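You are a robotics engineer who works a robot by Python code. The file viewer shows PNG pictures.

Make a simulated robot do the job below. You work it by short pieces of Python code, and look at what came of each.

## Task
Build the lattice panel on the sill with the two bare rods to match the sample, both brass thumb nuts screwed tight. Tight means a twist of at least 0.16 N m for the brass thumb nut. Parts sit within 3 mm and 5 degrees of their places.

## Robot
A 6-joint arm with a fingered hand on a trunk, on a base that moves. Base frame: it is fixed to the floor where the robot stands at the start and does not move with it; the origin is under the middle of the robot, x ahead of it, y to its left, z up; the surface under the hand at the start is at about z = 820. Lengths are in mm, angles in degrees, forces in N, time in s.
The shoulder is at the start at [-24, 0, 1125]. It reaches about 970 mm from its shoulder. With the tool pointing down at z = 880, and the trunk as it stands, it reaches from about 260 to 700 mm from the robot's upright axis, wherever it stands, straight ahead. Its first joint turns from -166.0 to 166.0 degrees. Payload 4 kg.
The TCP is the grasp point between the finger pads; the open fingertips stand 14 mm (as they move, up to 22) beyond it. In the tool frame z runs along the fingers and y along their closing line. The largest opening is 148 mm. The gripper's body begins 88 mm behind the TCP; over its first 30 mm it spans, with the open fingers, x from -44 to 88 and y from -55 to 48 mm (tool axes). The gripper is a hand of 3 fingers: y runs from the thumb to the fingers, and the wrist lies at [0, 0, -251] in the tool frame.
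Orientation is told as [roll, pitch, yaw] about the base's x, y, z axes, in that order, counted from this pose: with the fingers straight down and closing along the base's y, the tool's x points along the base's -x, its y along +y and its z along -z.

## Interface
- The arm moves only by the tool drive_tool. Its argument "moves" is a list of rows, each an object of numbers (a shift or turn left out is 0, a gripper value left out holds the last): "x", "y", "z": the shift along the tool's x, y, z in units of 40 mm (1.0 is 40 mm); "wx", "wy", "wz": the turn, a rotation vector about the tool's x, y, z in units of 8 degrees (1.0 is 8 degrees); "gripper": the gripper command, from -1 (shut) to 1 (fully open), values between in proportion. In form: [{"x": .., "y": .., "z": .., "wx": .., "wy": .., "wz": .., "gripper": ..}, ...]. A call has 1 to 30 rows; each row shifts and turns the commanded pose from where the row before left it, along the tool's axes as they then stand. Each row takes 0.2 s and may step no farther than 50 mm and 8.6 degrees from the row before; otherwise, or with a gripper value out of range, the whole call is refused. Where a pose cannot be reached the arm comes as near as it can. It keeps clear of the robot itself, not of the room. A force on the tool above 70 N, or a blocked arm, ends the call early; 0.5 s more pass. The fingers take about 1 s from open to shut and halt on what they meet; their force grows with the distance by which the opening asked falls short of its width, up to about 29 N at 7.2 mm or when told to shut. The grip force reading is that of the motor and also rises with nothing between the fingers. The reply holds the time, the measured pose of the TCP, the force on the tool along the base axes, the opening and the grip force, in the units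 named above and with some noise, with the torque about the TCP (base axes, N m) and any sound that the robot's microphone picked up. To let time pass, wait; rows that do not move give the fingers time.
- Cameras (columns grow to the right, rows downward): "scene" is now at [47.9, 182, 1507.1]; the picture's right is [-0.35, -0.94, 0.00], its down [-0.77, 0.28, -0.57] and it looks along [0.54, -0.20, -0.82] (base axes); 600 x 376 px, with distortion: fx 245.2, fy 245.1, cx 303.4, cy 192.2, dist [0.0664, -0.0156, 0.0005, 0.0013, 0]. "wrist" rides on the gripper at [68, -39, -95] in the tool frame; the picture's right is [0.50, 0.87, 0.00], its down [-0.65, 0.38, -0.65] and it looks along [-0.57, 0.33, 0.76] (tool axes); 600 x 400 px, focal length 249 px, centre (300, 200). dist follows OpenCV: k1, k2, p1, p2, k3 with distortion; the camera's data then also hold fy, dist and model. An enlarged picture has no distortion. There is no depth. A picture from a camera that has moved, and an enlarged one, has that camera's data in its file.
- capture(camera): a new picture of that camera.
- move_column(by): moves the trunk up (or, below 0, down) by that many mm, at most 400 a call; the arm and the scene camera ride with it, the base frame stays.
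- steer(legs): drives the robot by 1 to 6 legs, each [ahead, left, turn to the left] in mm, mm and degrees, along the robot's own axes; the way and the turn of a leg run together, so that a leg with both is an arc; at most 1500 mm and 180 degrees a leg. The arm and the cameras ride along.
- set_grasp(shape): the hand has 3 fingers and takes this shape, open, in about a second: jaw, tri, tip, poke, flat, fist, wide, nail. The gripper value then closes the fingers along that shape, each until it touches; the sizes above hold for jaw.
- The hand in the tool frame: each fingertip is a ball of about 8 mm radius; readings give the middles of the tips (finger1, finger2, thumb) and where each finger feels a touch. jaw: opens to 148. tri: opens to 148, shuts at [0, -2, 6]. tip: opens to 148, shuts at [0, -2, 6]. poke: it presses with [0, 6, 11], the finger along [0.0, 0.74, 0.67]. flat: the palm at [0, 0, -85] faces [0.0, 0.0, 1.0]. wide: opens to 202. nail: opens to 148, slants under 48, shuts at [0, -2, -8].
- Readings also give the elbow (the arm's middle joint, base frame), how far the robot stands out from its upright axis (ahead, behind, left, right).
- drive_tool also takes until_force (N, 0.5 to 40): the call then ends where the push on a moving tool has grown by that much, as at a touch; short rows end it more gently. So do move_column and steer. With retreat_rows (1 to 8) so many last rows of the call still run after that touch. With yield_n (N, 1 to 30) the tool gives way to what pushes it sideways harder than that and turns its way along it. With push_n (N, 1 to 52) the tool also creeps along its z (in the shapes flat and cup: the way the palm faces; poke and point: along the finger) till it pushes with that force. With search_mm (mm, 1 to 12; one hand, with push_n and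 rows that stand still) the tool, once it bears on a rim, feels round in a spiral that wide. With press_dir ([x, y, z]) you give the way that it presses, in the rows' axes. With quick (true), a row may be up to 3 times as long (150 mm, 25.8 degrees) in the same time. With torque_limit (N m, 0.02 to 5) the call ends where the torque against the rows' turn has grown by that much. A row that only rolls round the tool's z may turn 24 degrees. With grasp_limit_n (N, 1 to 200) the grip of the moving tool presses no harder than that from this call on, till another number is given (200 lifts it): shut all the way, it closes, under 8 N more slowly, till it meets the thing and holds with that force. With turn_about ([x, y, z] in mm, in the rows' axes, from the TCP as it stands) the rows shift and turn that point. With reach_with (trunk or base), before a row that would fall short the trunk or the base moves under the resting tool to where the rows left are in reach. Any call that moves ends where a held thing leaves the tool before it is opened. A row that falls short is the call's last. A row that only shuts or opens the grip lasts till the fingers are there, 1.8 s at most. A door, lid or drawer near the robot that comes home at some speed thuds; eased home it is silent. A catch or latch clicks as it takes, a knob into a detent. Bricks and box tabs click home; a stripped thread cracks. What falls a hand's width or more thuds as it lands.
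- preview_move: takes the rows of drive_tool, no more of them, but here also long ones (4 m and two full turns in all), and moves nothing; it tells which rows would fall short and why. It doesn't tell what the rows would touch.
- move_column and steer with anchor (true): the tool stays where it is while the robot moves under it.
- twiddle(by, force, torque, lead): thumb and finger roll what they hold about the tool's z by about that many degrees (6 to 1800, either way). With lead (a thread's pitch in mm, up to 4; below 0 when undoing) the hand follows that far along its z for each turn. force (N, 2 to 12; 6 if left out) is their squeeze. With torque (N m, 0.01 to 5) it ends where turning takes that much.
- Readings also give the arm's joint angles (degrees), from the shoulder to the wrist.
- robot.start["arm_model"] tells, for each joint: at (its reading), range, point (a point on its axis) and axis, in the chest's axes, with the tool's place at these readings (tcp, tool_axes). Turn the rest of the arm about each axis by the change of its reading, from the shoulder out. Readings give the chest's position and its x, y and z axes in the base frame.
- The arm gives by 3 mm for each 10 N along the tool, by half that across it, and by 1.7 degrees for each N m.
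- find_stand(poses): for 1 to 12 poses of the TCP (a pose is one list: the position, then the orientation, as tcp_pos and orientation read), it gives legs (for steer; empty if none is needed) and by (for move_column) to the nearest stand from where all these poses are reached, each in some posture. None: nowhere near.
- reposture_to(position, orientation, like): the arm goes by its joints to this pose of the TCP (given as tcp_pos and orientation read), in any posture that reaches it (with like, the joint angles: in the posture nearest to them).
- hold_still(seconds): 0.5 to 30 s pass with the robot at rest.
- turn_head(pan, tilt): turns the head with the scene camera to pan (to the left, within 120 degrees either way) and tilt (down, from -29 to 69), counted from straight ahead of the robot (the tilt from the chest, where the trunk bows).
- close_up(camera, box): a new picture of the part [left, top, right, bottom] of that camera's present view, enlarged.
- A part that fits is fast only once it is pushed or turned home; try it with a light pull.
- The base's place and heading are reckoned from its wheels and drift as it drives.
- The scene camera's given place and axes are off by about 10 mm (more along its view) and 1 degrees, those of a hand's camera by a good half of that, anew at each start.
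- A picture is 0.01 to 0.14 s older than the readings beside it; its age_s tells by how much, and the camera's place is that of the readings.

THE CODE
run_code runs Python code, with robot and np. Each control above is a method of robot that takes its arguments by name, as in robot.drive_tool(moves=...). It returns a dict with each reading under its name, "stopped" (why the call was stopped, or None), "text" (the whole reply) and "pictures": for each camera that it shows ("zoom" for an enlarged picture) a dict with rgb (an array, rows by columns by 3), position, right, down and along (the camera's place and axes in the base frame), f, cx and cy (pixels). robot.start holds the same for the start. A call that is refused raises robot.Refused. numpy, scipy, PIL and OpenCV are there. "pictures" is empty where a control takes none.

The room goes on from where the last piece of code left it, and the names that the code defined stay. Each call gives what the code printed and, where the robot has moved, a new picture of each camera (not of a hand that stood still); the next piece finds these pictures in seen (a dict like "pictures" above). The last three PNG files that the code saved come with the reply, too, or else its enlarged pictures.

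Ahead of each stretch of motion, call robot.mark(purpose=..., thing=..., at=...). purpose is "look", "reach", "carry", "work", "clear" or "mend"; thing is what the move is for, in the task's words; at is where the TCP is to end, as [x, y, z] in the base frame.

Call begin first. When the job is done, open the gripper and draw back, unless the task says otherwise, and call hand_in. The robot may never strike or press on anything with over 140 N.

Request:
begin()

```text
The code runs in /workdir/runs/start0.
t: 0.0
tcp_pos: [416.9, -65.7, 1271.3]
orientation: [0.0, 0.0, 0.0]
wrist_force: [-0.4, -0.3, 1.0]
torque: [-0.02, -0.01, -0.02]
finger_gap: 147.7
finger_force: 0.1
shape: jaw
fingertips: [[71.4, 41.1, 6.5], [-71.1, 40.6, 5.9], [0.0, -81.8, 5.6]]
joint angles: [9.6, 2.1, 0.0, 81.1, 1.3, 89.2, -99.5]
elbow: [75.5, -9.4, 1490.8]
trunk travel left (down, up): [-275.0, 42.0]
robot x, y, heading: [-3.1, 0.3, -0.2]
stands out: [500.0, 278.0, 352.0, 260.0]
chest position: [-54.1, 0.4, 1129.1]
chest axes: [[0.9912, 0.0, -0.1322], [0.0, 1.0, 0.0], [0.1322, 0.0, 0.9912]]
head pan, tilt: [-20.3, 55.1]
at 0 s; pictures: scene, wrist
```

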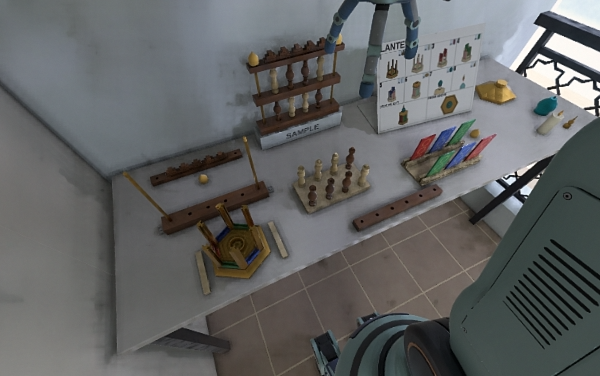

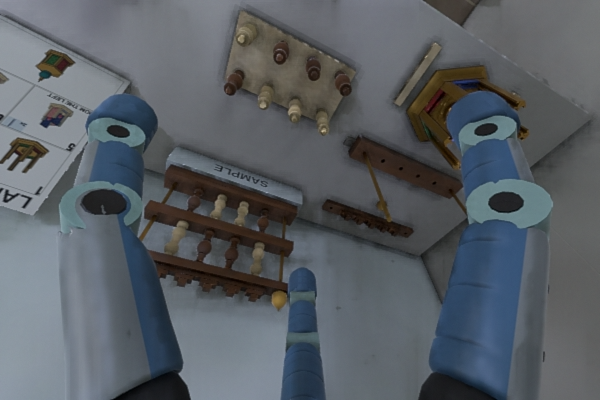

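```python
import json
from PIL import Image
print({k:(v if k!='pictures' else None) for k,v in robot.start.items()})
for c,p in robot.start['pictures'].items():
    print(c,{k:v for k,v in p.items() if k!='rgb'})
r=robot.close_up(camera='scene',box=[235,25,355,155]); Image.fromarray(r['pictures']['zoom']['rgb']).save('a.png'); print({k:v for k,v in r['pictures']['zoom'].items() if k!='rgb'}, r['pictures']['zoom']['rgb'].shape)
r=robot.close_up(camera='scene',box=[110,125,290,245]); Image.fromarray(r['pictures']['zoom']['rgb']).save('b.png')
r=robot.close_up(camera='scene',box=[280,130,460,250]); Image.fromarray(r['pictures']['zoom']['rgb']).save('c.png')
```

```text
{'stopped': None, 'text': 't: 0.0\ntcp_pos: [416.9, -65.7, 1271.3]\norientation: [0.0, 0.0, 0.0]\nwrist_force: [-0.4, -0.3, 1.0]\ntorque: [-0.02, -0.01, -0.02]\nfinger_gap: 147.7\nfinger_force: 0.1\nshape: jaw\nfingertips: [[71.4, 41.1, 6.5], [-71.1, 40.6, 5.9], [0.0, -81.8, 5.6]]\njoint angles: [9.6, 2.1, 0.0, 81.1, 1.3, 89.2, -99.5]\nelbow: [75.5, -9.4, 1490.8]\ntrunk travel left (down, up): [-275.0, 42.0]\nrobot x, y, heading: [-3.1, 0.3, -0.2]\nstands out: [500.0, 278.0, 352.0, 260.0]\nchest position: [-54.1, 0.4, 1129.1]\nchest axes: [[0.9912, 0.0, -0.1322], [0.0, 1.0, 0.0], [0.1322, 0.0, 0.9912]]\nhead pan, tilt: [-20.3, 55.1]', 't': 0.0, 'tcp_pos': [416.9, -65.7, 1271.3], 'orientation': [0.0, 0.0, 0.0], 'wrist_force': [-0.4, -0.3, 1.0], 'torque': [-0.02, -0.01, -0.02], 'finger_gap': 147.7, 'finger_force': 0.1, 'shape': 'jaw', 'fingertips': [[71.4, 41.1, 6.5], [-71.1, 40.6, 5.9], [0.0, -81.8, 5.6]], 'joint angles': [9.6, 2.1, 0.0, 81.1, 1.3, 89.2, -99.5], 'elbow': [75.5, -9.4, 1490.8], 'trunk travel left (down, up)': [-275.0, 42.0], 'robot x, y, heading': [-3.1, 0.3, -0.2], 'stands out': [500.0, 278.0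, 352.0, 260.0], 'chest position': [-54.1, 0.4, 1129.1], 'chest axes': [[0.9912, 0.0, -0.1322], [0.0, 1.0, 0.0], [0.1322, 0.0, 0.9912]], 'head pan, tilt': [-20.3, 55.1], 'pictures': None, 'arm_model': {'at': [9.57, 2.14, 0.0, 81.08, 1.27, 89.25, -99.51], 'range': [[-164.0, 164.0], [-84.0, 118.0], [0.0, 0.0], [2.0, 147.0], [-164.0, 164.0], [-115.0, 115.0], [-172.0, 172.0]], 'point': [[30.0, 0.0, -167.5], [30.0, 0.0, 0.0], [34.1, -0.7, 112.2], [81.3, -8.6, 372.7], [185.1, -26.1, 423.5], [415.2, -64.9, 451.3], [424.5, -64.9, 381.9]], 'axis': [[0.0, 0.0, -1.0], [0.1662, 0.9861, 0.0], [0.0, 0.0, 0.0], [0.1662, 0.9861, 0.0], [0.9792, -0.1651, 0.1181], [0.1636, 0.9863, 0.0219], [0.133, 0.0, -0.9911]], 'slides': [False, False, False, False, False, False, False], 'tcp': [448.6, -64.9, 202.9], 'tool_axes': [[-0.9911, -0.0001, -0.133], [-0.0001, 1.0, 0.0], [0.133, 0.0, -0.9911]]}}
scene {'position': array([  47.9,  182. , 1507.1]), 'right': array([-0.3469, -0.9379,  0.    ]), 'down': array([-0.7694,  0.2846, -0.5718]), 'along': array([ 0.5363, -0.1984, -0.8204]), 'f': 245.2, 'cx': 303.4, 'cy': 192.2, 'fy': 245.1, 'dist': array([ 0.0664, -0.0156,  0.0005,  0.0013,  0.    ]), 'model': 'radial', 'age_s': 0.035}
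wrist {'position': array([ 349.5, -104.6, 1366. ]), 'right': array([-0.5005,  0.8658, -0.0009]), 'down': array([0.6542, 0.3788, 0.6545]), 'along': array([ 0.567,  0.327, -0.756]), 'f': 249.1, 'cx': 300.0, 'cy': 200.0, 'age_s': 0.038}
{'position': array([  47.9,  182. , 1507.1]), 'right': array([-0.3469, -0.9379,  0.    ]), 'down': array([-0.7694,  0.2846, -0.5718]), 'along': array([ 0.5363, -0.1984, -0.8204]), 'f': 732.2, 'cx': 324.8, 'cy': 487.1, 'age_s': 0.035} (377, 600, 3)
at 0 s; pictures: a.png, b.png, c.png
```

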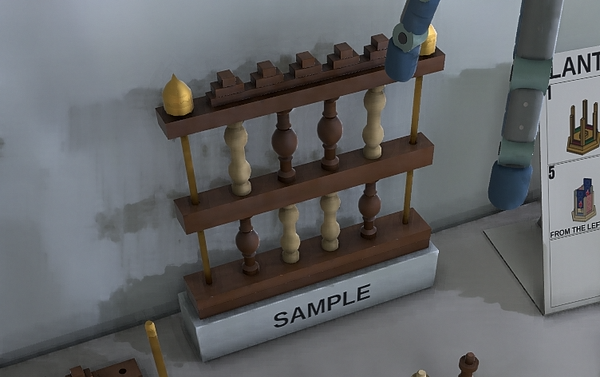

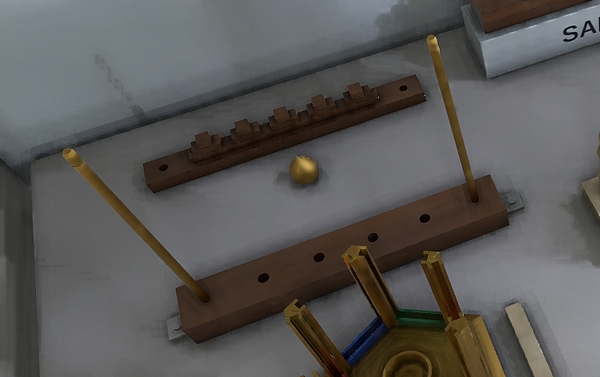

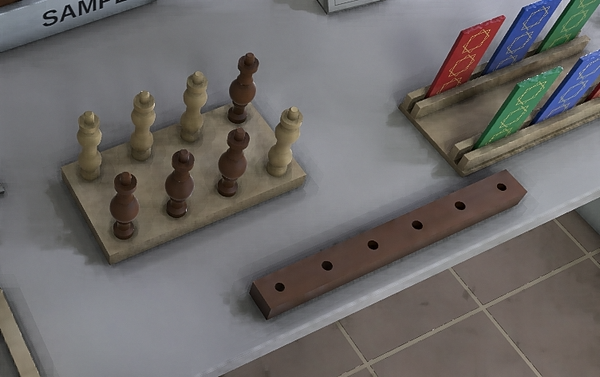

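```python
def zoom(cam,box,name):
    r=robot.close_up(camera=cam,box=box); p=r['pictures']['zoom']; Image.fromarray(p['rgb']).save(name); return p
z1=zoom('scene',[440,60,600,170],'a.png')
z2=zoom('wrist',[130,140,320,320],'b.png')
z3=zoom('wrist',[210,0,480,250],'c.png')
```

```text
at 0 s; pictures: a.png, b.png, c.png
```

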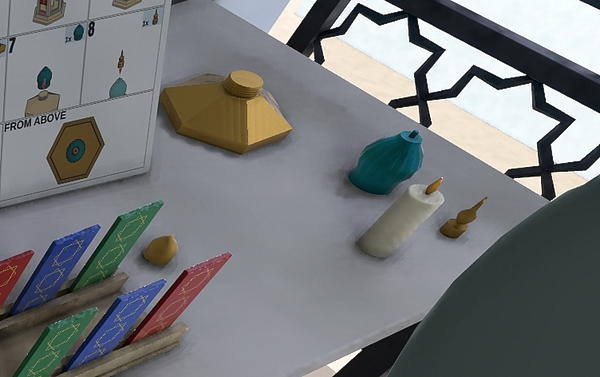

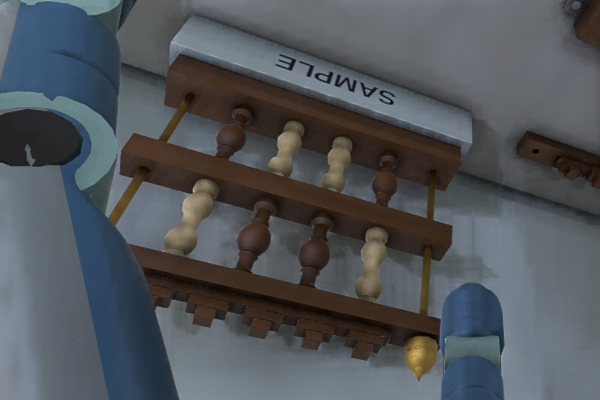

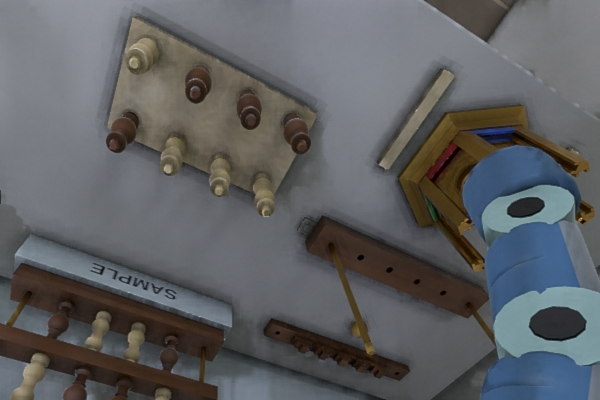

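```python
import cv2
def ray(p,u,v):
    if 'dist' in p and p.get('dist') is not None:
        K=np.array([[p['f'],0,p['cx']],[0,p.get('fy',p['f']),p['cy']],[0,0,1]])
        x,y=cv2.undistortPoints(np.array([[[u,v]]],float),K,np.array(p['dist'])).ravel()
    else:
        x=(u-p['cx'])/p['f']; y=(v-p['cy'])/p['f']
    d=np.array(p['along'])+x*np.array(p['right'])+y*np.array(p['down'])
    return np.array(p['position'],float), d/np.linalg.norm(d)
def onz(p,u,v,z):
    o,d=ray(p,u,v); return o+d*(z-o[2])/d[2]
def proj(p,X):
    X=np.array(X,float)-p['position']
    x=X@p['right']; y=X@p['down']; z=X@p['along']
    x/=z;y/=z
    if 'dist' in p:
        k1,k2,p1,p2,k3=p['dist']; r2=x*x+y*y; s=1+k1*r2+k2*r2*r2+k3*r2**3
        x,y=x*s+2*p1*x*y+p2*(r2+2*x*x), y*s+p1*(r2+2*y*y)+2*p2*x*y
    return np.array([p['f']*x+p['cx'],p.get('fy',p['f'])*y+p['cy']])
def tri(*rs):
    A=np.zeros((3,3));b=np.zeros(3)
    for o,d in rs:
        M=np.eye(3)-np.outer(d,d);A+=M;b+=M@o
    X=np.linalg.solve(A,b)
    return X,[round(float(np.linalg.norm((np.eye(3)-np.outer(d,d))@(X-o))),1) for o,d in rs]
np.set_printoptions(precision=2,suppress=True)
def zoom(cam,box,name=None,s=2):
    r=robot.close_up(camera=cam,box=[float(b) for b in box]); p=r['pictures']['zoom']
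    if name:
        im=Image.fromarray(p['rgb']); 
        if s!=1: im=im.resize((im.width*s,im.height*s),Image.BICUBIC)
        im.save(name)
    return p
S_samp1=zoom('scene',[240,30,350,100],'a.png')
S_samp2=zoom('scene',[245,85,355,155],'b.png')
S_tray=zoom('scene',[280,143,390,213],'c.png')
```

```text
at 0 s; pictures: a.png, b.png, c.png
```

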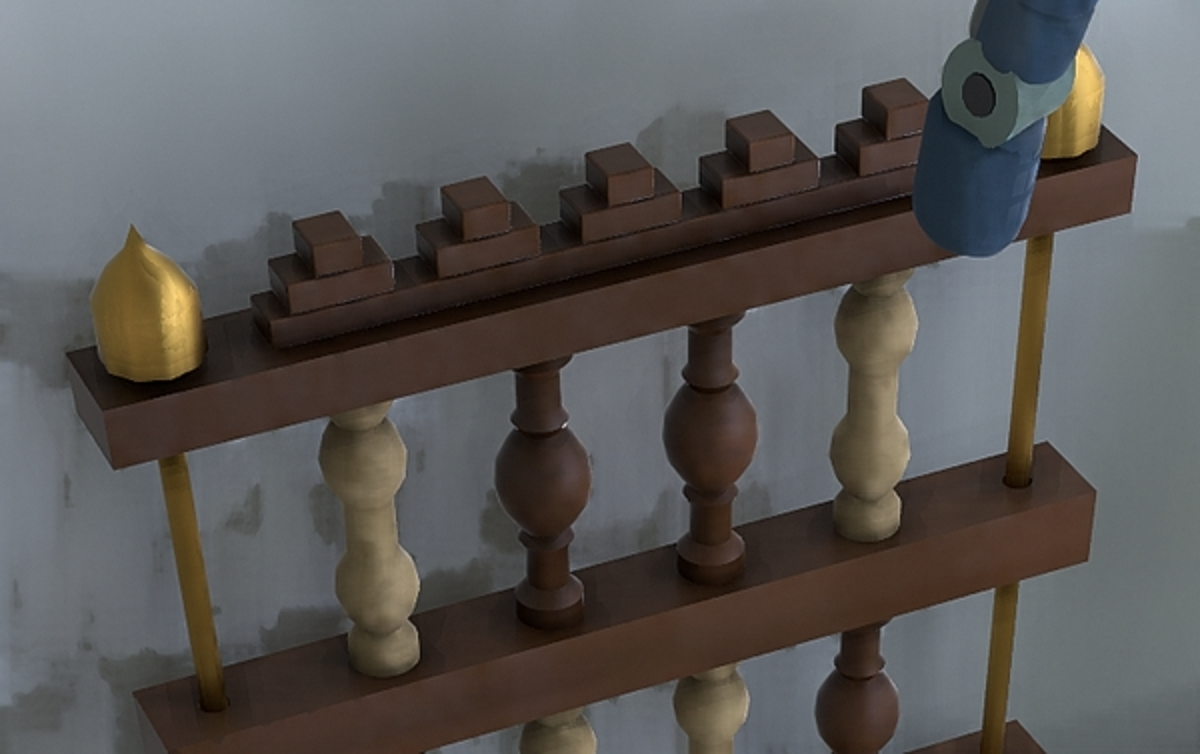

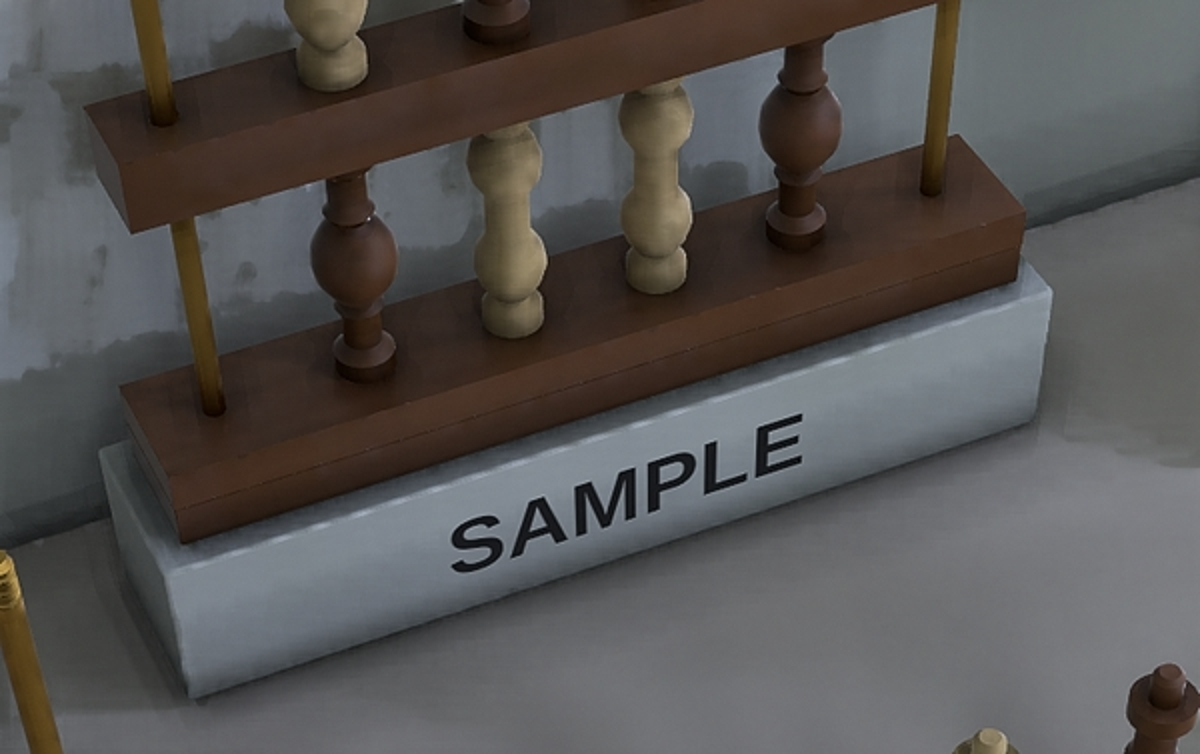

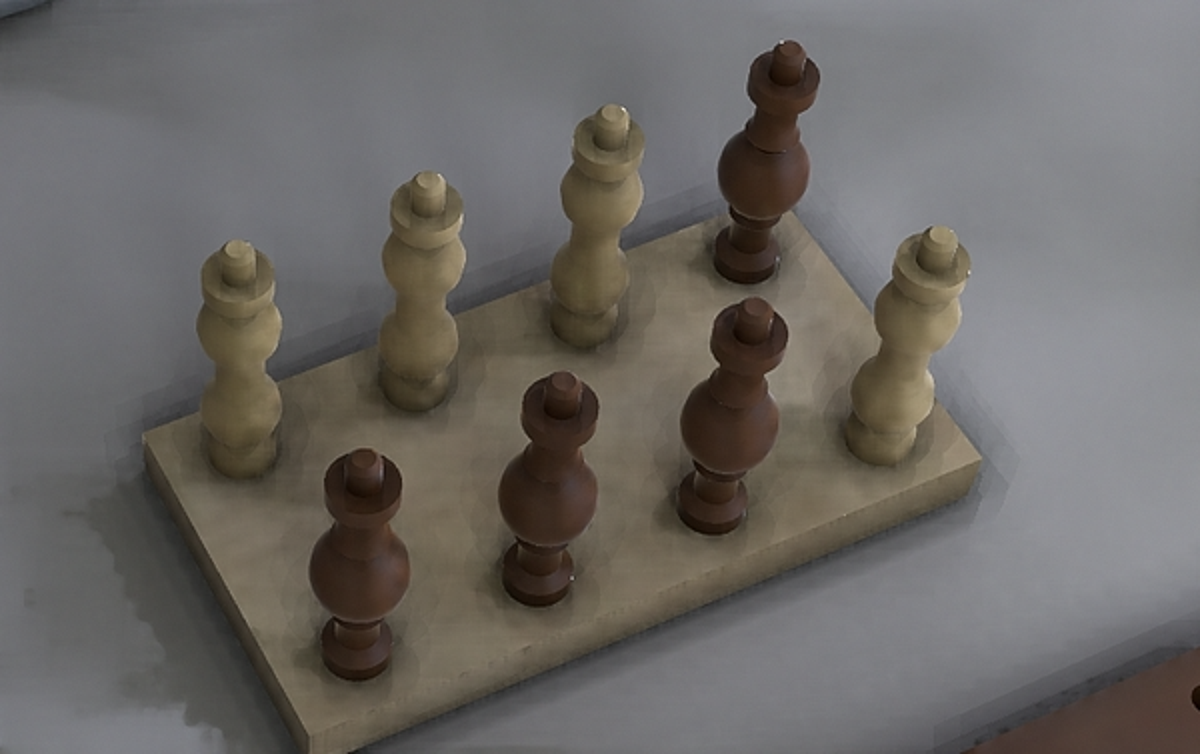

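```python
S_sill=zoom('scene',[115,130,285,240],'a.png')
W_sill=zoom('wrist',[315,125,480,245],'b.png')
W_tray=zoom('wrist',[212,0,368,140],'c.png')
```

```text
at 0 s; pictures: a.png, b.png, c.png
```

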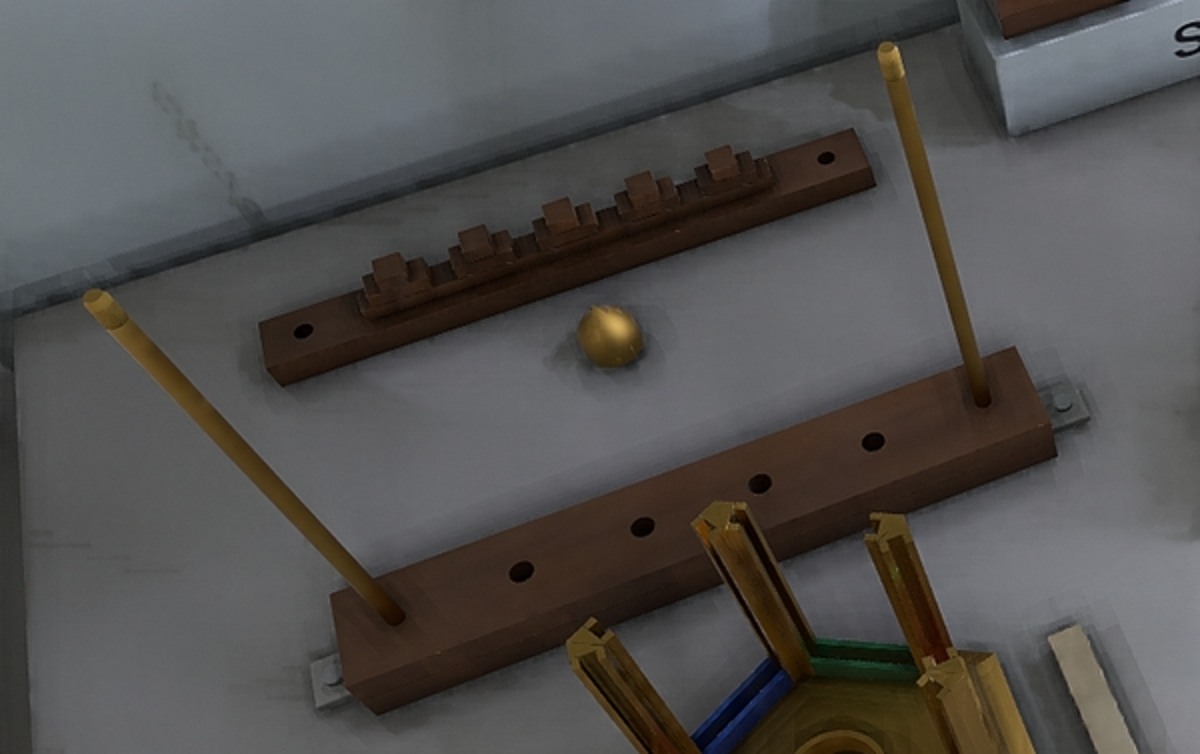

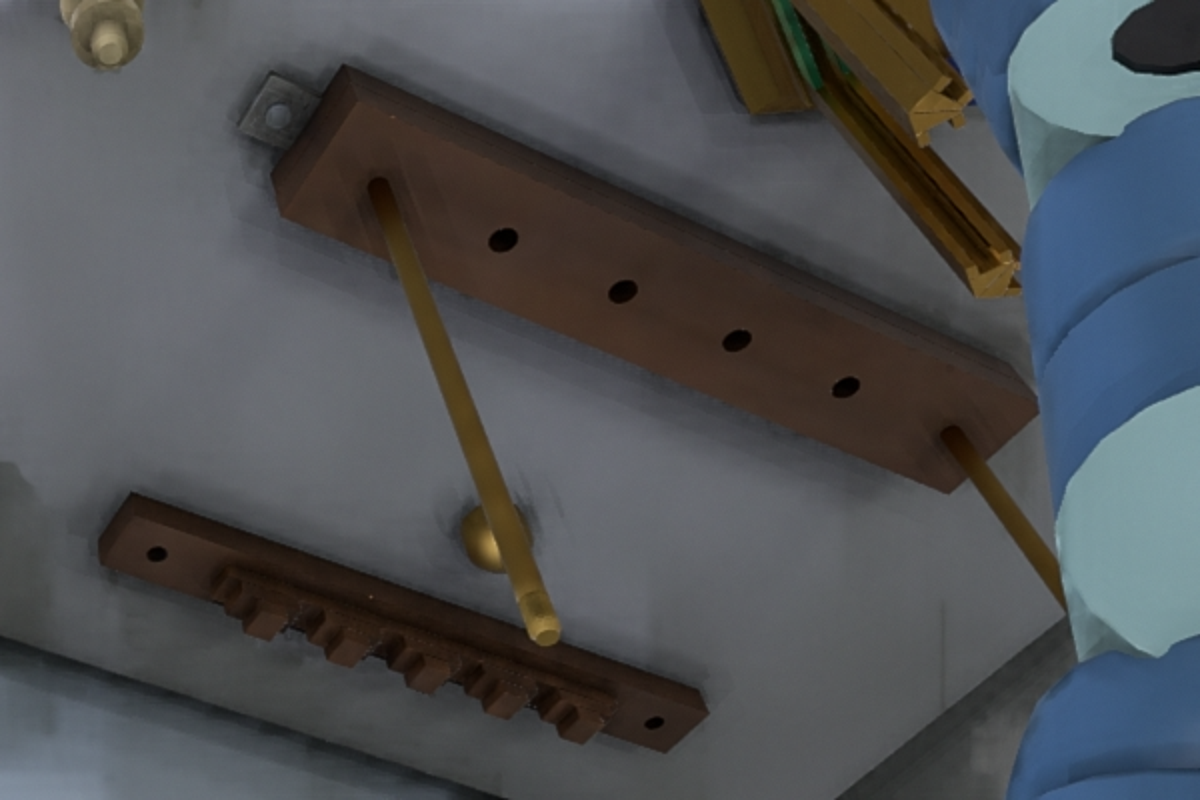

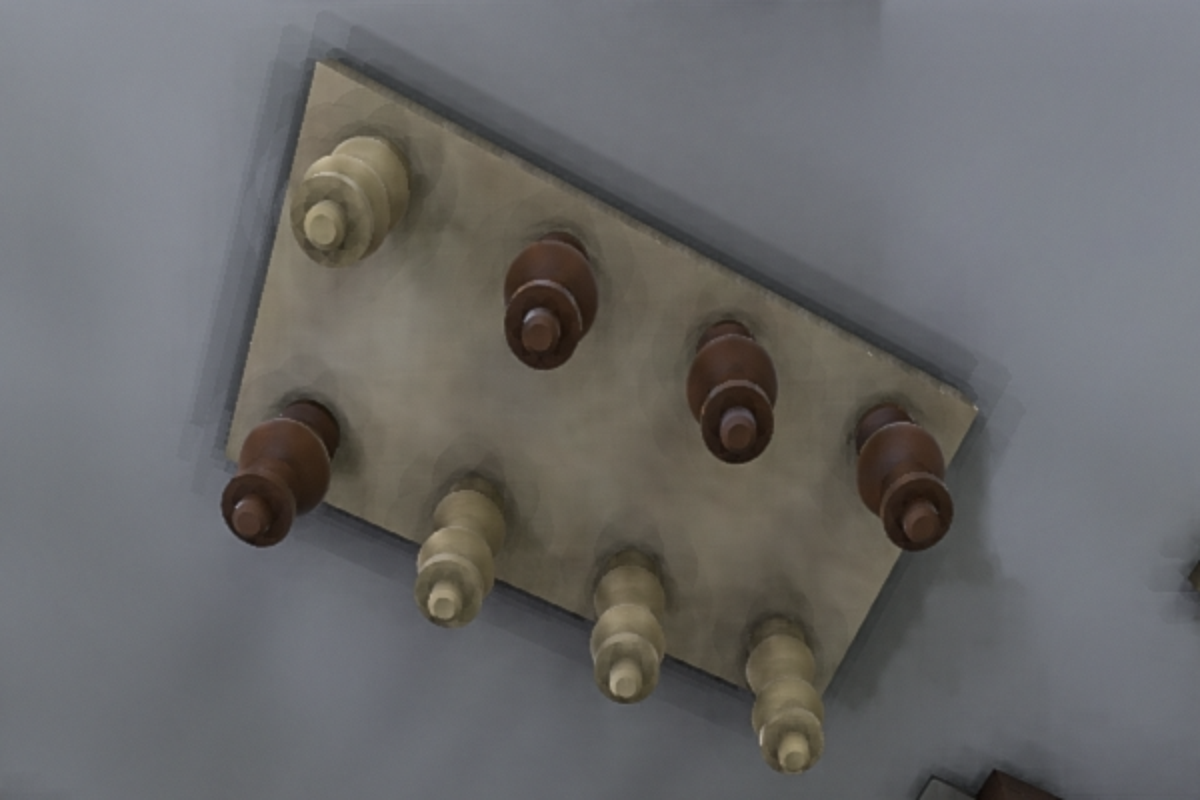

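```python
def R2(p,U,V,s=2): return ray(p,U/s,V/s)
def Z2(p,U,V,z,s=2): return onz(p,U/s,V/s,z)
pairs={
'h1':(S_sill,(521,571),W_sill,(846,387)),
'h2':(S_sill,(642,526),W_sill,(737,340)),
'h3':(S_sill,(760,483),W_sill,(623,291)),
'h4':(S_sill,(873,441),W_sill,(503,240)),
'rodLb':(S_sill,(394,615),W_sill,(952,436)),
'rodRb':(S_sill,(982,399),W_sill,(379,188)),
'rodRt':(S_sill,(888,49),W_sill,(545,636)),
'topL':(S_sill,(304,330),W_sill,(654,722)),
'topR':(S_sill,(826,158),W_sill,(157,554)),
'sillc_farL':(S_sill,(330,594),W_sill,(948,493)),
'sillc_farR':(S_sill,(1015,346),W_sill,(280,215)),
'sillc_nearRbot':(S_sill,(1057,455),W_sill,(344,65)),
'b1':(S_tray,(236,248),W_tray,(794,754)),
'b2':(S_tray,(427,180),W_tray,(625,683)),
'b3':(S_tray,(612,113),W_tray,(443,603)),
'b4':(S_tray,(790,49),W_tray,(248,519)),
'f1':(S_tray,(363,459),W_tray,(922,523)),
'f2':(S_tray,(564,381),W_tray,(738,432)),
'f3':(S_tray,(756,306),W_tray,(538,334)),
'f4':(S_tray,(941,235),W_tray,(322,228)),
'tray_nearR':(S_tray,(981,459),W_tray,(317,62)),
'tray_nearL':(S_tray,(309,738),W_tray,(978,408)),
}
P0={}
for k,(a,pa,b,pb) in pairs.items():
    X,e=tri(R2(a,*pa),R2(b,*pb)); P0[k]=X; print(k,X,e)
```

```text
h1 [504.78 367.49 874.13] [0.3, 0.3]
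h2 [509.34 315.23 875.07] [0.0, 0.0]
h3 [513.53 262.77 876.38] [0.6, 0.6]
h4 [518.07 210.82 877.53] [1.0, 1.0]
rodLb [500.36 419.7  875.39] [0.4, 0.4]
rodRb [522.01 159.03 880.54] [1.5, 1.5]
rodRt [ 524.02  159.21 1089.34] [0.7, 0.7]
topL [681.67 453.26 866.77] [1.9, 1.9]
topR [702.28 195.35 873.56] [0.3, 0.3]
sillc_farL [521.33 445.23 873.3 ] [1.0, 1.0]
sillc_farR [546.69 136.9  880.45] [1.6, 1.6]
sillc_nearRbot [500.77 133.56 852.08] [2.5, 2.5]
b1 [494.38  26.24 963.7 ] [1.7, 1.7]
b2 [498.48 -30.06 966.3 ] [3.0, 3.0]
b3 [501.7  -86.04 969.75] [3.9, 3.9]
b4 [ 504.88 -140.85  973.28] [5.2, 5.2]
f1 [420.87  19.51 958.97] [3.2, 3.2]
f2 [425.23 -37.65 961.72] [4.3, 4.3]
f3 [429.85 -94.16 964.01] [5.4, 5.4]
f4 [ 434.31 -150.04  965.95] [6.8, 6.8]
tray_nearR [ 418.87 -176.23  871.  ] [7.8, 7.8]
tray_nearL [399.65  42.02 865.14] [4.1, 4.1]
at 0 s; pictures: none, as the robot has not moved
```

```python
for i in range(4):
    r=robot.capture(camera='wrist'); p=r['pictures']['wrist']; print(p['position'],p['along']*100,p['right']*100)
print(r.keys()); print(r['text'])
S_mid=zoom('scene',[340,170,455,242],'a.png')
S_nut2=zoom('scene',[425,102,525,165],'b.png')
S_hand=zoom('scene',[300,0,460,100],'c.png')
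```

```text
[ 349.5 -104.6 1366. ] [ 56.7  32.7 -75.6] [-50.05  86.58  -0.09]
[ 349.5 -104.6 1366. ] [ 56.7  32.7 -75.6] [-50.05  86.58  -0.09]
[ 349.5 -104.6 1366. ] [ 56.7  32.7 -75.6] [-50.05  86.58  -0.09]
[ 349.5 -104.6 1366. ] [ 56.7  32.7 -75.6] [-50.05  86.58  -0.09]
dict_keys(['stopped', 'text', 'taken', 'pictures'])
taken
at 0 s; pictures: a.png, b.png, c.png
```

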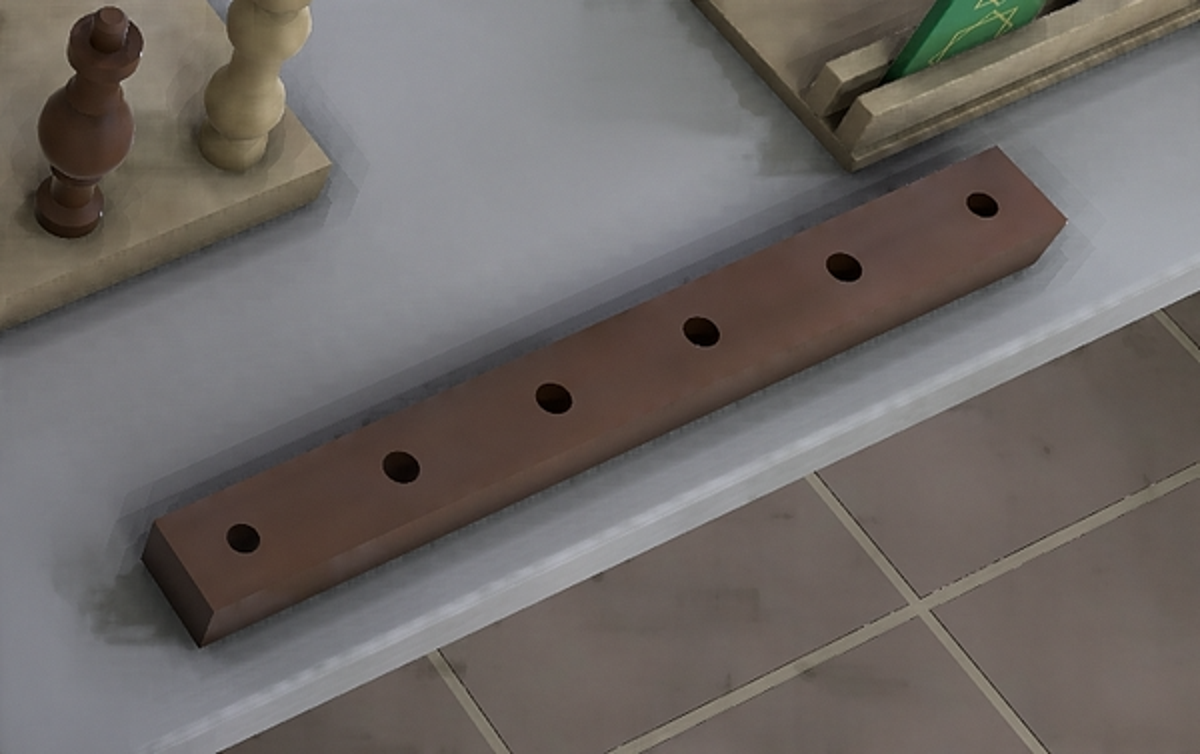

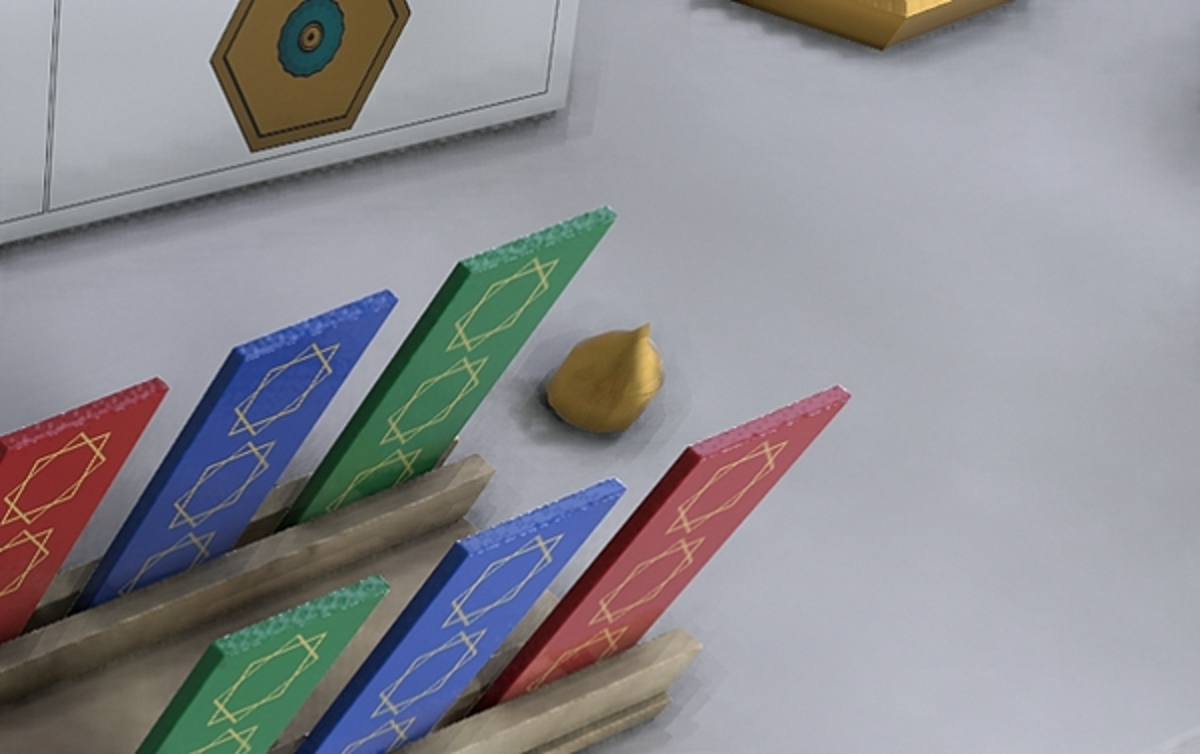

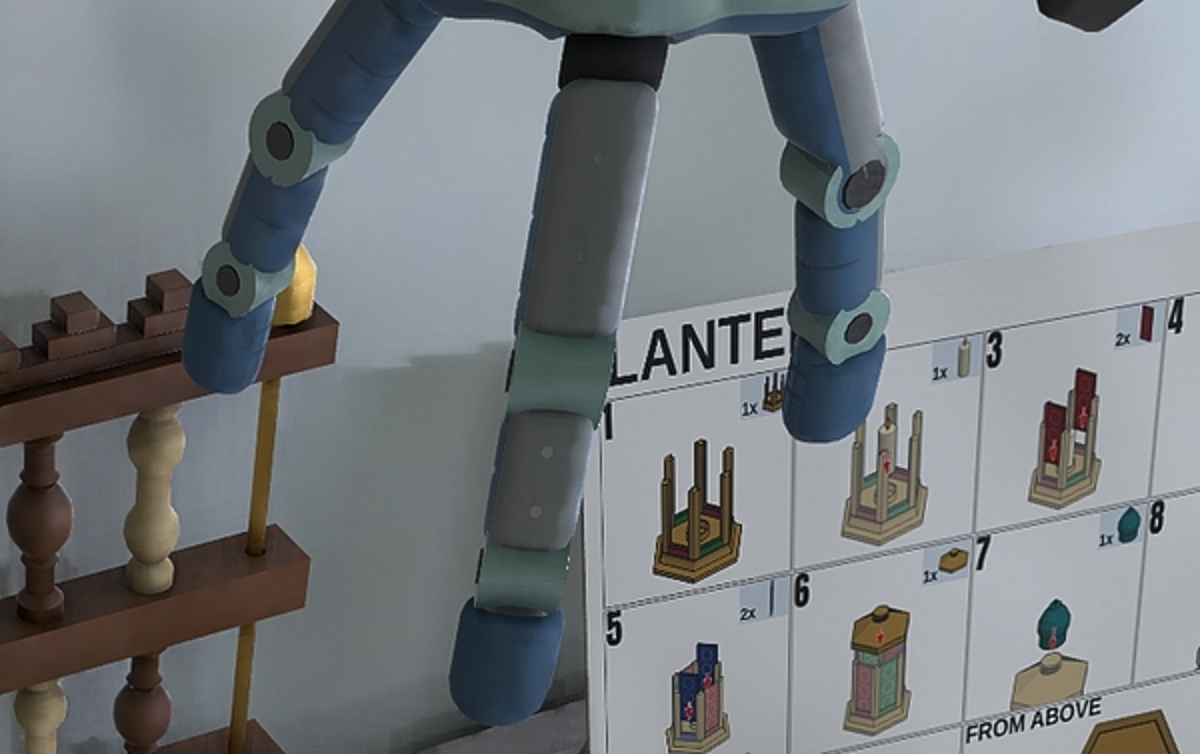

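```python
from scipy.spatial.transform import Rotation as Rot
from scipy.optimize import least_squares
PAR={}; PRI={}
def par(n,v,s=1000.): PAR[n]=float(v); PRI[n]=(float(v),s)
for c,(st,sr) in {'s':(8,0.8),'w':(4.5,0.45)}.items():
    for a in 'xyz': par(c+'t'+a,0,st); par(c+'r'+a,0,sr)
par('zt',820,3)
par('sx',520);par('sy',295);par('sa',95);par('sh',30);par('pitch',55);par('rod',137);par('rodh',220);par('sl',160);par('sw',25)
par('tx',470);par('ty',-70);par('ta',93);par('tp',58);par('tr',38);par('th',15);par('sp',100);par('tl',110);par('tw',58)
par('ux',715);par('uy',330);par('ua',95);par('uh',18)
par('mx',350);par('my',-190);par('ma',95);par('mh',24);par('ml',155);par('mw',17)
par('n1x',640);par('n1y',320);par('n2x',520);par('n2y',-520);par('nh',40)
def loc(P,o,a,b,z):
    t=np.radians(P[o+'a']); return np.array([P[o+'x']+a*np.cos(t)+b*np.sin(t),P[o+'y']+a*np.sin(t)-b*np.cos(t),z])  # a: to the left, b: away
F={}
for i in range(4):
    F[f'h{i+1}']=lambda P,i=i: loc(P,'s',(1.5-i)*P['pitch'],0,P['zt']+P['sh'])
    F[f'b{i+1}']=lambda P,i=i: loc(P,'t',(1.5-i)*P['tp'],P['tr'],P['zt']+P['th']+P['sp'])
    F[f'f{i+1}']=lambda P,i=i: loc(P,'t',(1.5-i)*P['tp'],-P['tr'],P['zt']+P['th']+P['sp'])
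    F[f'm{i+1}']=lambda P,i=i: loc(P,'m',(1.5-i)*P['pitch'],0,P['zt']+P['mh'])
for n,s in (('L',1),('R',-1)):
    F['rod'+n+'b']=lambda P,s=s: loc(P,'s',s*P['rod'],0,P['zt']+P['sh'])
    F['rod'+n+'t']=lambda P,s=s: loc(P,'s',s*P['rod'],0,P['zt']+P['sh']+P['rodh'])
    F['top'+n]=lambda P,s=s: loc(P,'u',s*P['rod'],0,P['zt']+P['uh'])
    F['m'+n]=lambda P,s=s: loc(P,'m',s*P['rod'],0,P['zt']+P['mh'])
    for m,t in (('far',1),('near',-1)):
        F['sillc_'+m+n]=lambda P,s=s,t=t: loc(P,'s',s*P['sl'],t*P['sw'],P['zt']+P['sh'])
        F['sillc_'+m+n+'bot']=lambda P,s=s,t=t: loc(P,'s',s*P['sl'],t*P['sw'],P['zt'])
        F['tray_'+m+n]=lambda P,s=s,t=t: loc(P,'t',s*P['tl'],t*P['tw'],P['zt']+P['th'])
        F['tray_'+m+n+'bot']=lambda P,s=s,t=t: loc(P,'t',s*P['tl'],t*P['tw'],P['zt'])
        F['mid_'+m+n]=lambda P,s=s,t=t: loc(P,'m',s*P['ml'],t*P['mw'],P['zt']+P['mh'])
        F['mid_'+m+n+'bot']=lambda P,s=s,t=t: loc(P,'m',s*P['ml'],t*P['mw'],P['zt'])
F['n1t']=lambda P: np.array([P['n1x'],P['n1y'],P['zt']+P['nh']])
F['n2t']=lambda P: np.array([P['n2x'],P['n2y'],P['zt']+P['nh']])
def camof(p): return p['cam']
for p in (S_samp1,S_samp2,S_tray,S_sill,S_mid,S_nut2,S_hand): p['cam']='s'; p['key']='s0'
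for p in (W_sill,W_tray): p['cam']='w'; p['key']='w0'
def corr(p,P=None):
    P=P or PAR; c=p['cam']
    M=np.array([p['right'],p['down'],p['along']],float).T
    U,_,Vt=np.linalg.svd(M); M=U@Vt
    pos=np.array(p['position'],float)+M@np.array([P[c+'t'+a] for a in 'xyz'])
    M=M@Rot.from_rotvec(np.radians([P[c+'r'+a] for a in 'xyz'])).as_matrix()
    k=p.get('key')
    if k and k+'_tx' in P:
        pos=pos+np.array([P[k+'_t'+a] for a in 'xyz']); M=Rot.from_rotvec(np.radians([P[k+'_r'+a] for a in 'xyz'])).as_matrix()@M
    q={k:v for k,v in p.items()}; q.update(position=pos,right=M[:,0],down=M[:,1],along=M[:,2]); return q
OBS=[]
def obs(p,name,U,V,s=2,sig=2.0):
    k=p.get('key')
    if k and k+'_tx' not in PAR:
        for a in 'xyz': par(k+'_t'+a,0,0.3); par(k+'_r'+a,0,0.05)
    OBS.append((p,name,U/s,V/s,sig/s))
for k,(a,pa,b,pb) in pairs.items():
    obs(a,k,*pa); obs(b,k,*pb)
obs(S_sill,'rodLt',95,298); obs(S_sill,'sillc_nearLbot',378,714); obs(S_sill,'sillc_nearL',346,682,sig=3); obs(S_sill,'sillc_nearR',1050,423,sig=3)
obs(S_sill,'n1t',597,306,sig=4); obs(S_nut2,'n2t',648,323)
for n,uv in dict(mL=(243,538),m1=(401,466),m2=(554,398),m3=(701,331),m4=(844,267),mR=(982,204),mid_farL=(157,520),mid_nearL=(216,613),mid_nearLbot=(201,648),mid_farR=(998,146),mid_nearR=(1068,219),mid_nearRbot=(1035,263),tray_nearRbot=(319,199)).items(): obs(S_mid,n,*uv)
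obs(S_tray,'tray_farL',142,434); obs(S_tray,'tray_farR',792,210,sig=3); obs(W_tray,'tray_farR',226,456,sig=3)
def solve(verbose=True,fixed=()):
    names=[n for n in PAR if n not in fixed]
    def res(x):
        P=dict(PAR); P.update(zip(names,x)); cache={}; out=[]
        for p,n,u,v,s in OBS:
            if id(p) not in cache: cache[id(p)]=corr(p,P)
            out+=list((proj(cache[id(p)],F[n](P))-(u,v))/s)
        out+=[(P[n]-PRI[n][0])/PRI[n][1] for n in names]
        return np.array(out)
    S=least_squares(res,[PAR[n] for n in names],loss='soft_l1',f_scale=2)
    PAR.update(zip(names,map(float,S.x)))
    sd=np.sqrt(np.diag(np.linalg.inv(S.jac.T@S.jac)))
    if verbose:
        print(', '.join(f'{n}={PAR[n]:.2f}±{s:.2f}' for n,s in zip(names,sd) if '_' not in n))
        r=S.fun[:2*len(OBS)].reshape(-1,2); print('rms',np.sqrt((r**2).mean()))
        for o,e in zip(OBS,r):
            if np.linalg.norm(e)>3: print('  big',o[0].get('key'),o[1],e)
solve()
for n in F:
    if n[0] in 'hbfn' or n.startswith('rod') or n.startswith('top') or n in('mL','mR'): print(n,F[n](PAR))
```

```text
stx=-2.43±4.73, srx=-0.41±0.18, sty=3.69±4.10, sry=-0.87±0.25, stz=6.01±5.69, srz=-0.43±0.33, wtx=-0.42±4.06, wrx=0.11±0.15, wty=1.12±3.98, wry=-0.29±0.27, wtz=-2.34±3.91, wrz=0.02±0.31, zt=819.85±2.93, sx=522.12±5.24, sy=307.80±5.30, sa=95.61±0.41, sh=29.46±1.02, pitch=54.00±0.50, rod=135.05±1.16, rodh=222.23±2.01, sl=159.42±1.39, sw=24.39±0.47, tx=477.01±4.50, ty=-58.53±4.28, ta=95.64±0.40, tp=59.97±0.52, tr=39.89±0.38, th=18.48±1.05, sp=97.05±1.09, tl=115.07±0.99, tw=59.64±0.59, ux=717.62±6.31, uy=349.53±6.13, ua=95.99±0.48, uh=14.52±1.94, mx=330.52±4.42, my=-224.20±4.41, ma=95.81±0.41, mh=23.77±0.79, ml=154.67±1.33, mw=15.87±0.30, n1x=604.54±456.21, n1y=326.64±117.19, n2x=482.94±356.35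, n2y=-598.42±642.77, nh=84.50±489.30
rms 0.74744765933534
  big s0 tray_farR [-4.5  -4.56]
h1 [514.19 388.41 849.32]
b1 [507.86  34.91 935.38]
f1 [428.46  27.07 935.38]
h2 [519.48 334.67 849.32]
b2 [513.76 -24.77 935.38]
f2 [434.36 -32.62 935.38]
h3 [524.76 280.93 849.32]
b3 [519.66 -84.45 935.38]
f3 [440.26 -92.3  935.38]
h4 [530.04 227.19 849.32]
b4 [ 525.56 -144.13  935.38]
f4 [ 446.15 -151.98  935.38]
rodLb [508.91 442.2  849.32]
rodLt [ 508.91  442.2  1071.54]
topL [703.53 483.84 834.37]
mL [316.85 -89.85 843.62]
rodRb [535.33 173.4  849.32]
rodRt [ 535.33  173.4  1071.54]
topR [731.72 215.22 834.37]
mR [ 344.18 -358.56  843.62]
n1t [604.54 326.64 904.35]
n2t [ 482.94 -598.42  904.35]
at 0 s; pictures: none, as the robot has not moved
```

```python
PRI['nh']=(36,2); PAR['nh']=36; solve(False)
sc=dict(robot.start['pictures']['scene']); sc['cam']='s'; c=corr(sc)
for n,uv,z in [('table nearL',(118,352),820),('table farL',(110,180),820),('table near mid',(345,248),820),('table nearR',(556,152),820),('wall base',(370,100),820),('leg foot L',(228,348),0),('leg foot R',(473,222),0),('floor wall L',(207,318),0),('floor wall L2',(222,376),0),('base front',(380,312),250),('base caster',(325,335),100),('lantern',(240,250),835)]:
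    print(n,onz(c,*uv,z))
print(F['n1t'](PAR),F['n2t'](PAR))
def fs(poses):
    r=robot.find_stand(poses=poses); print(r['text'])
low=[[428,27,925,0,0,-60],[446,-152,925,0,0,-60],[525,-144,925,0,0,-60],[514,388,1050,0,0,0],[530,227,1050,0,0,-60],[330,-224,840,0,0,-84],[522,308,1120,0,0,-84]]
fs(low)
hi=[[718,350,840,0,0,-84],[640,325,835,0,0,-60],[509,442,1140,0,0,-60],[535,173,1140,0,0,-60],[522,308,1130,0,0,-84]]
fs(hi)
fs(low+hi)
fs([[515,-655,835,0,0,-60],[515,-655,1000,0,0,-60]])
fs([[515,-655,835,0,0,-60],[535,173,1140,0,0,-60]])
```

```text
table nearL [219.82 575.54 820.  ]
table farL [761.71 636.49 820.  ]
table near mid [266.09 -14.08 820.  ]
table nearR [ 352.42 -865.04  820.  ]
wall base [ 859.9  -409.57  820.  ]
leg foot L [249.  533.5   0. ]
leg foot R [  418.86 -1124.85    -0.  ]
floor wall L [422.69 618.92   0.  ]
floor wall L2 [148.23 577.27   0.  ]
base front [ 120.86 -199.45  250.  ]
base caster [128.28  57.21 100.  ]
lantern [355.58 271.39 835.  ]
[649.75 338.24 855.85] [ 518.25 -662.12  855.85]
legs: [[75.0, 75.0, 0.0]]
by: 0.0
legs: [[150.0, 225.0, 0.0]]
by: 0.0
legs: [[150.0, 150.0, 0.0]]
by: 0.0
legs: [[150.0, -300.0, 0.0]]
by: 0.0
legs: [[150.0, -225.0, 0.0]]
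by: 0.0
at 0 s; pictures: scene, wrist
```

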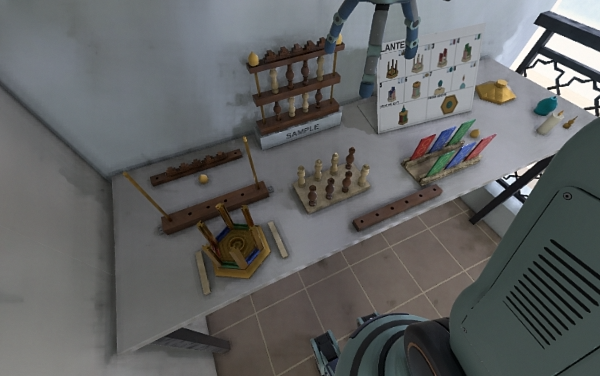

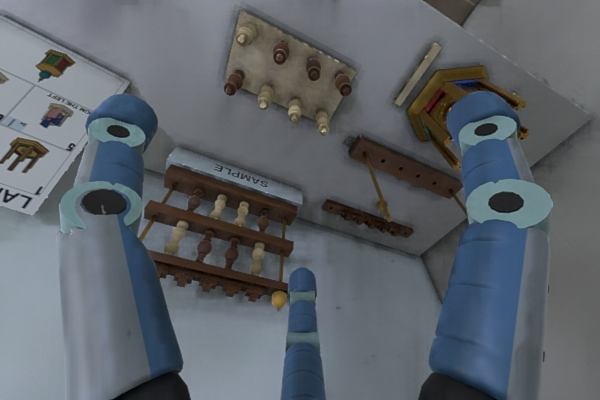

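```python
for n,X in dict(sh=[-24,0,1125],j1=[-46,0,960],el=[75,-9,1490],ax800=[0,0,800],ax400=[0,0,400],ax0=[0,0,0],a=[100,0,800],b=[50,0,800],c=[260,0,200],d=[200,0,300]).items(): print(n,proj(c,X))
z=zoom('scene',[270,250,480,376],'a.png')
z=zoom('scene',[180,195,300,305],'b.png')
```

```text
sh [474.46 377.16]
j1 [429.43 389.04]
el [279.83 204.08]
ax800 [388.39 358.23]
ax400 [358.53 360.6 ]
ax0 [344.58 361.79]
a [367.11 311.86]
b [377.2  333.84]
c [326.69 298.37]
d [333.5 307.4]
at 0 s; pictures: a.png, b.png
```

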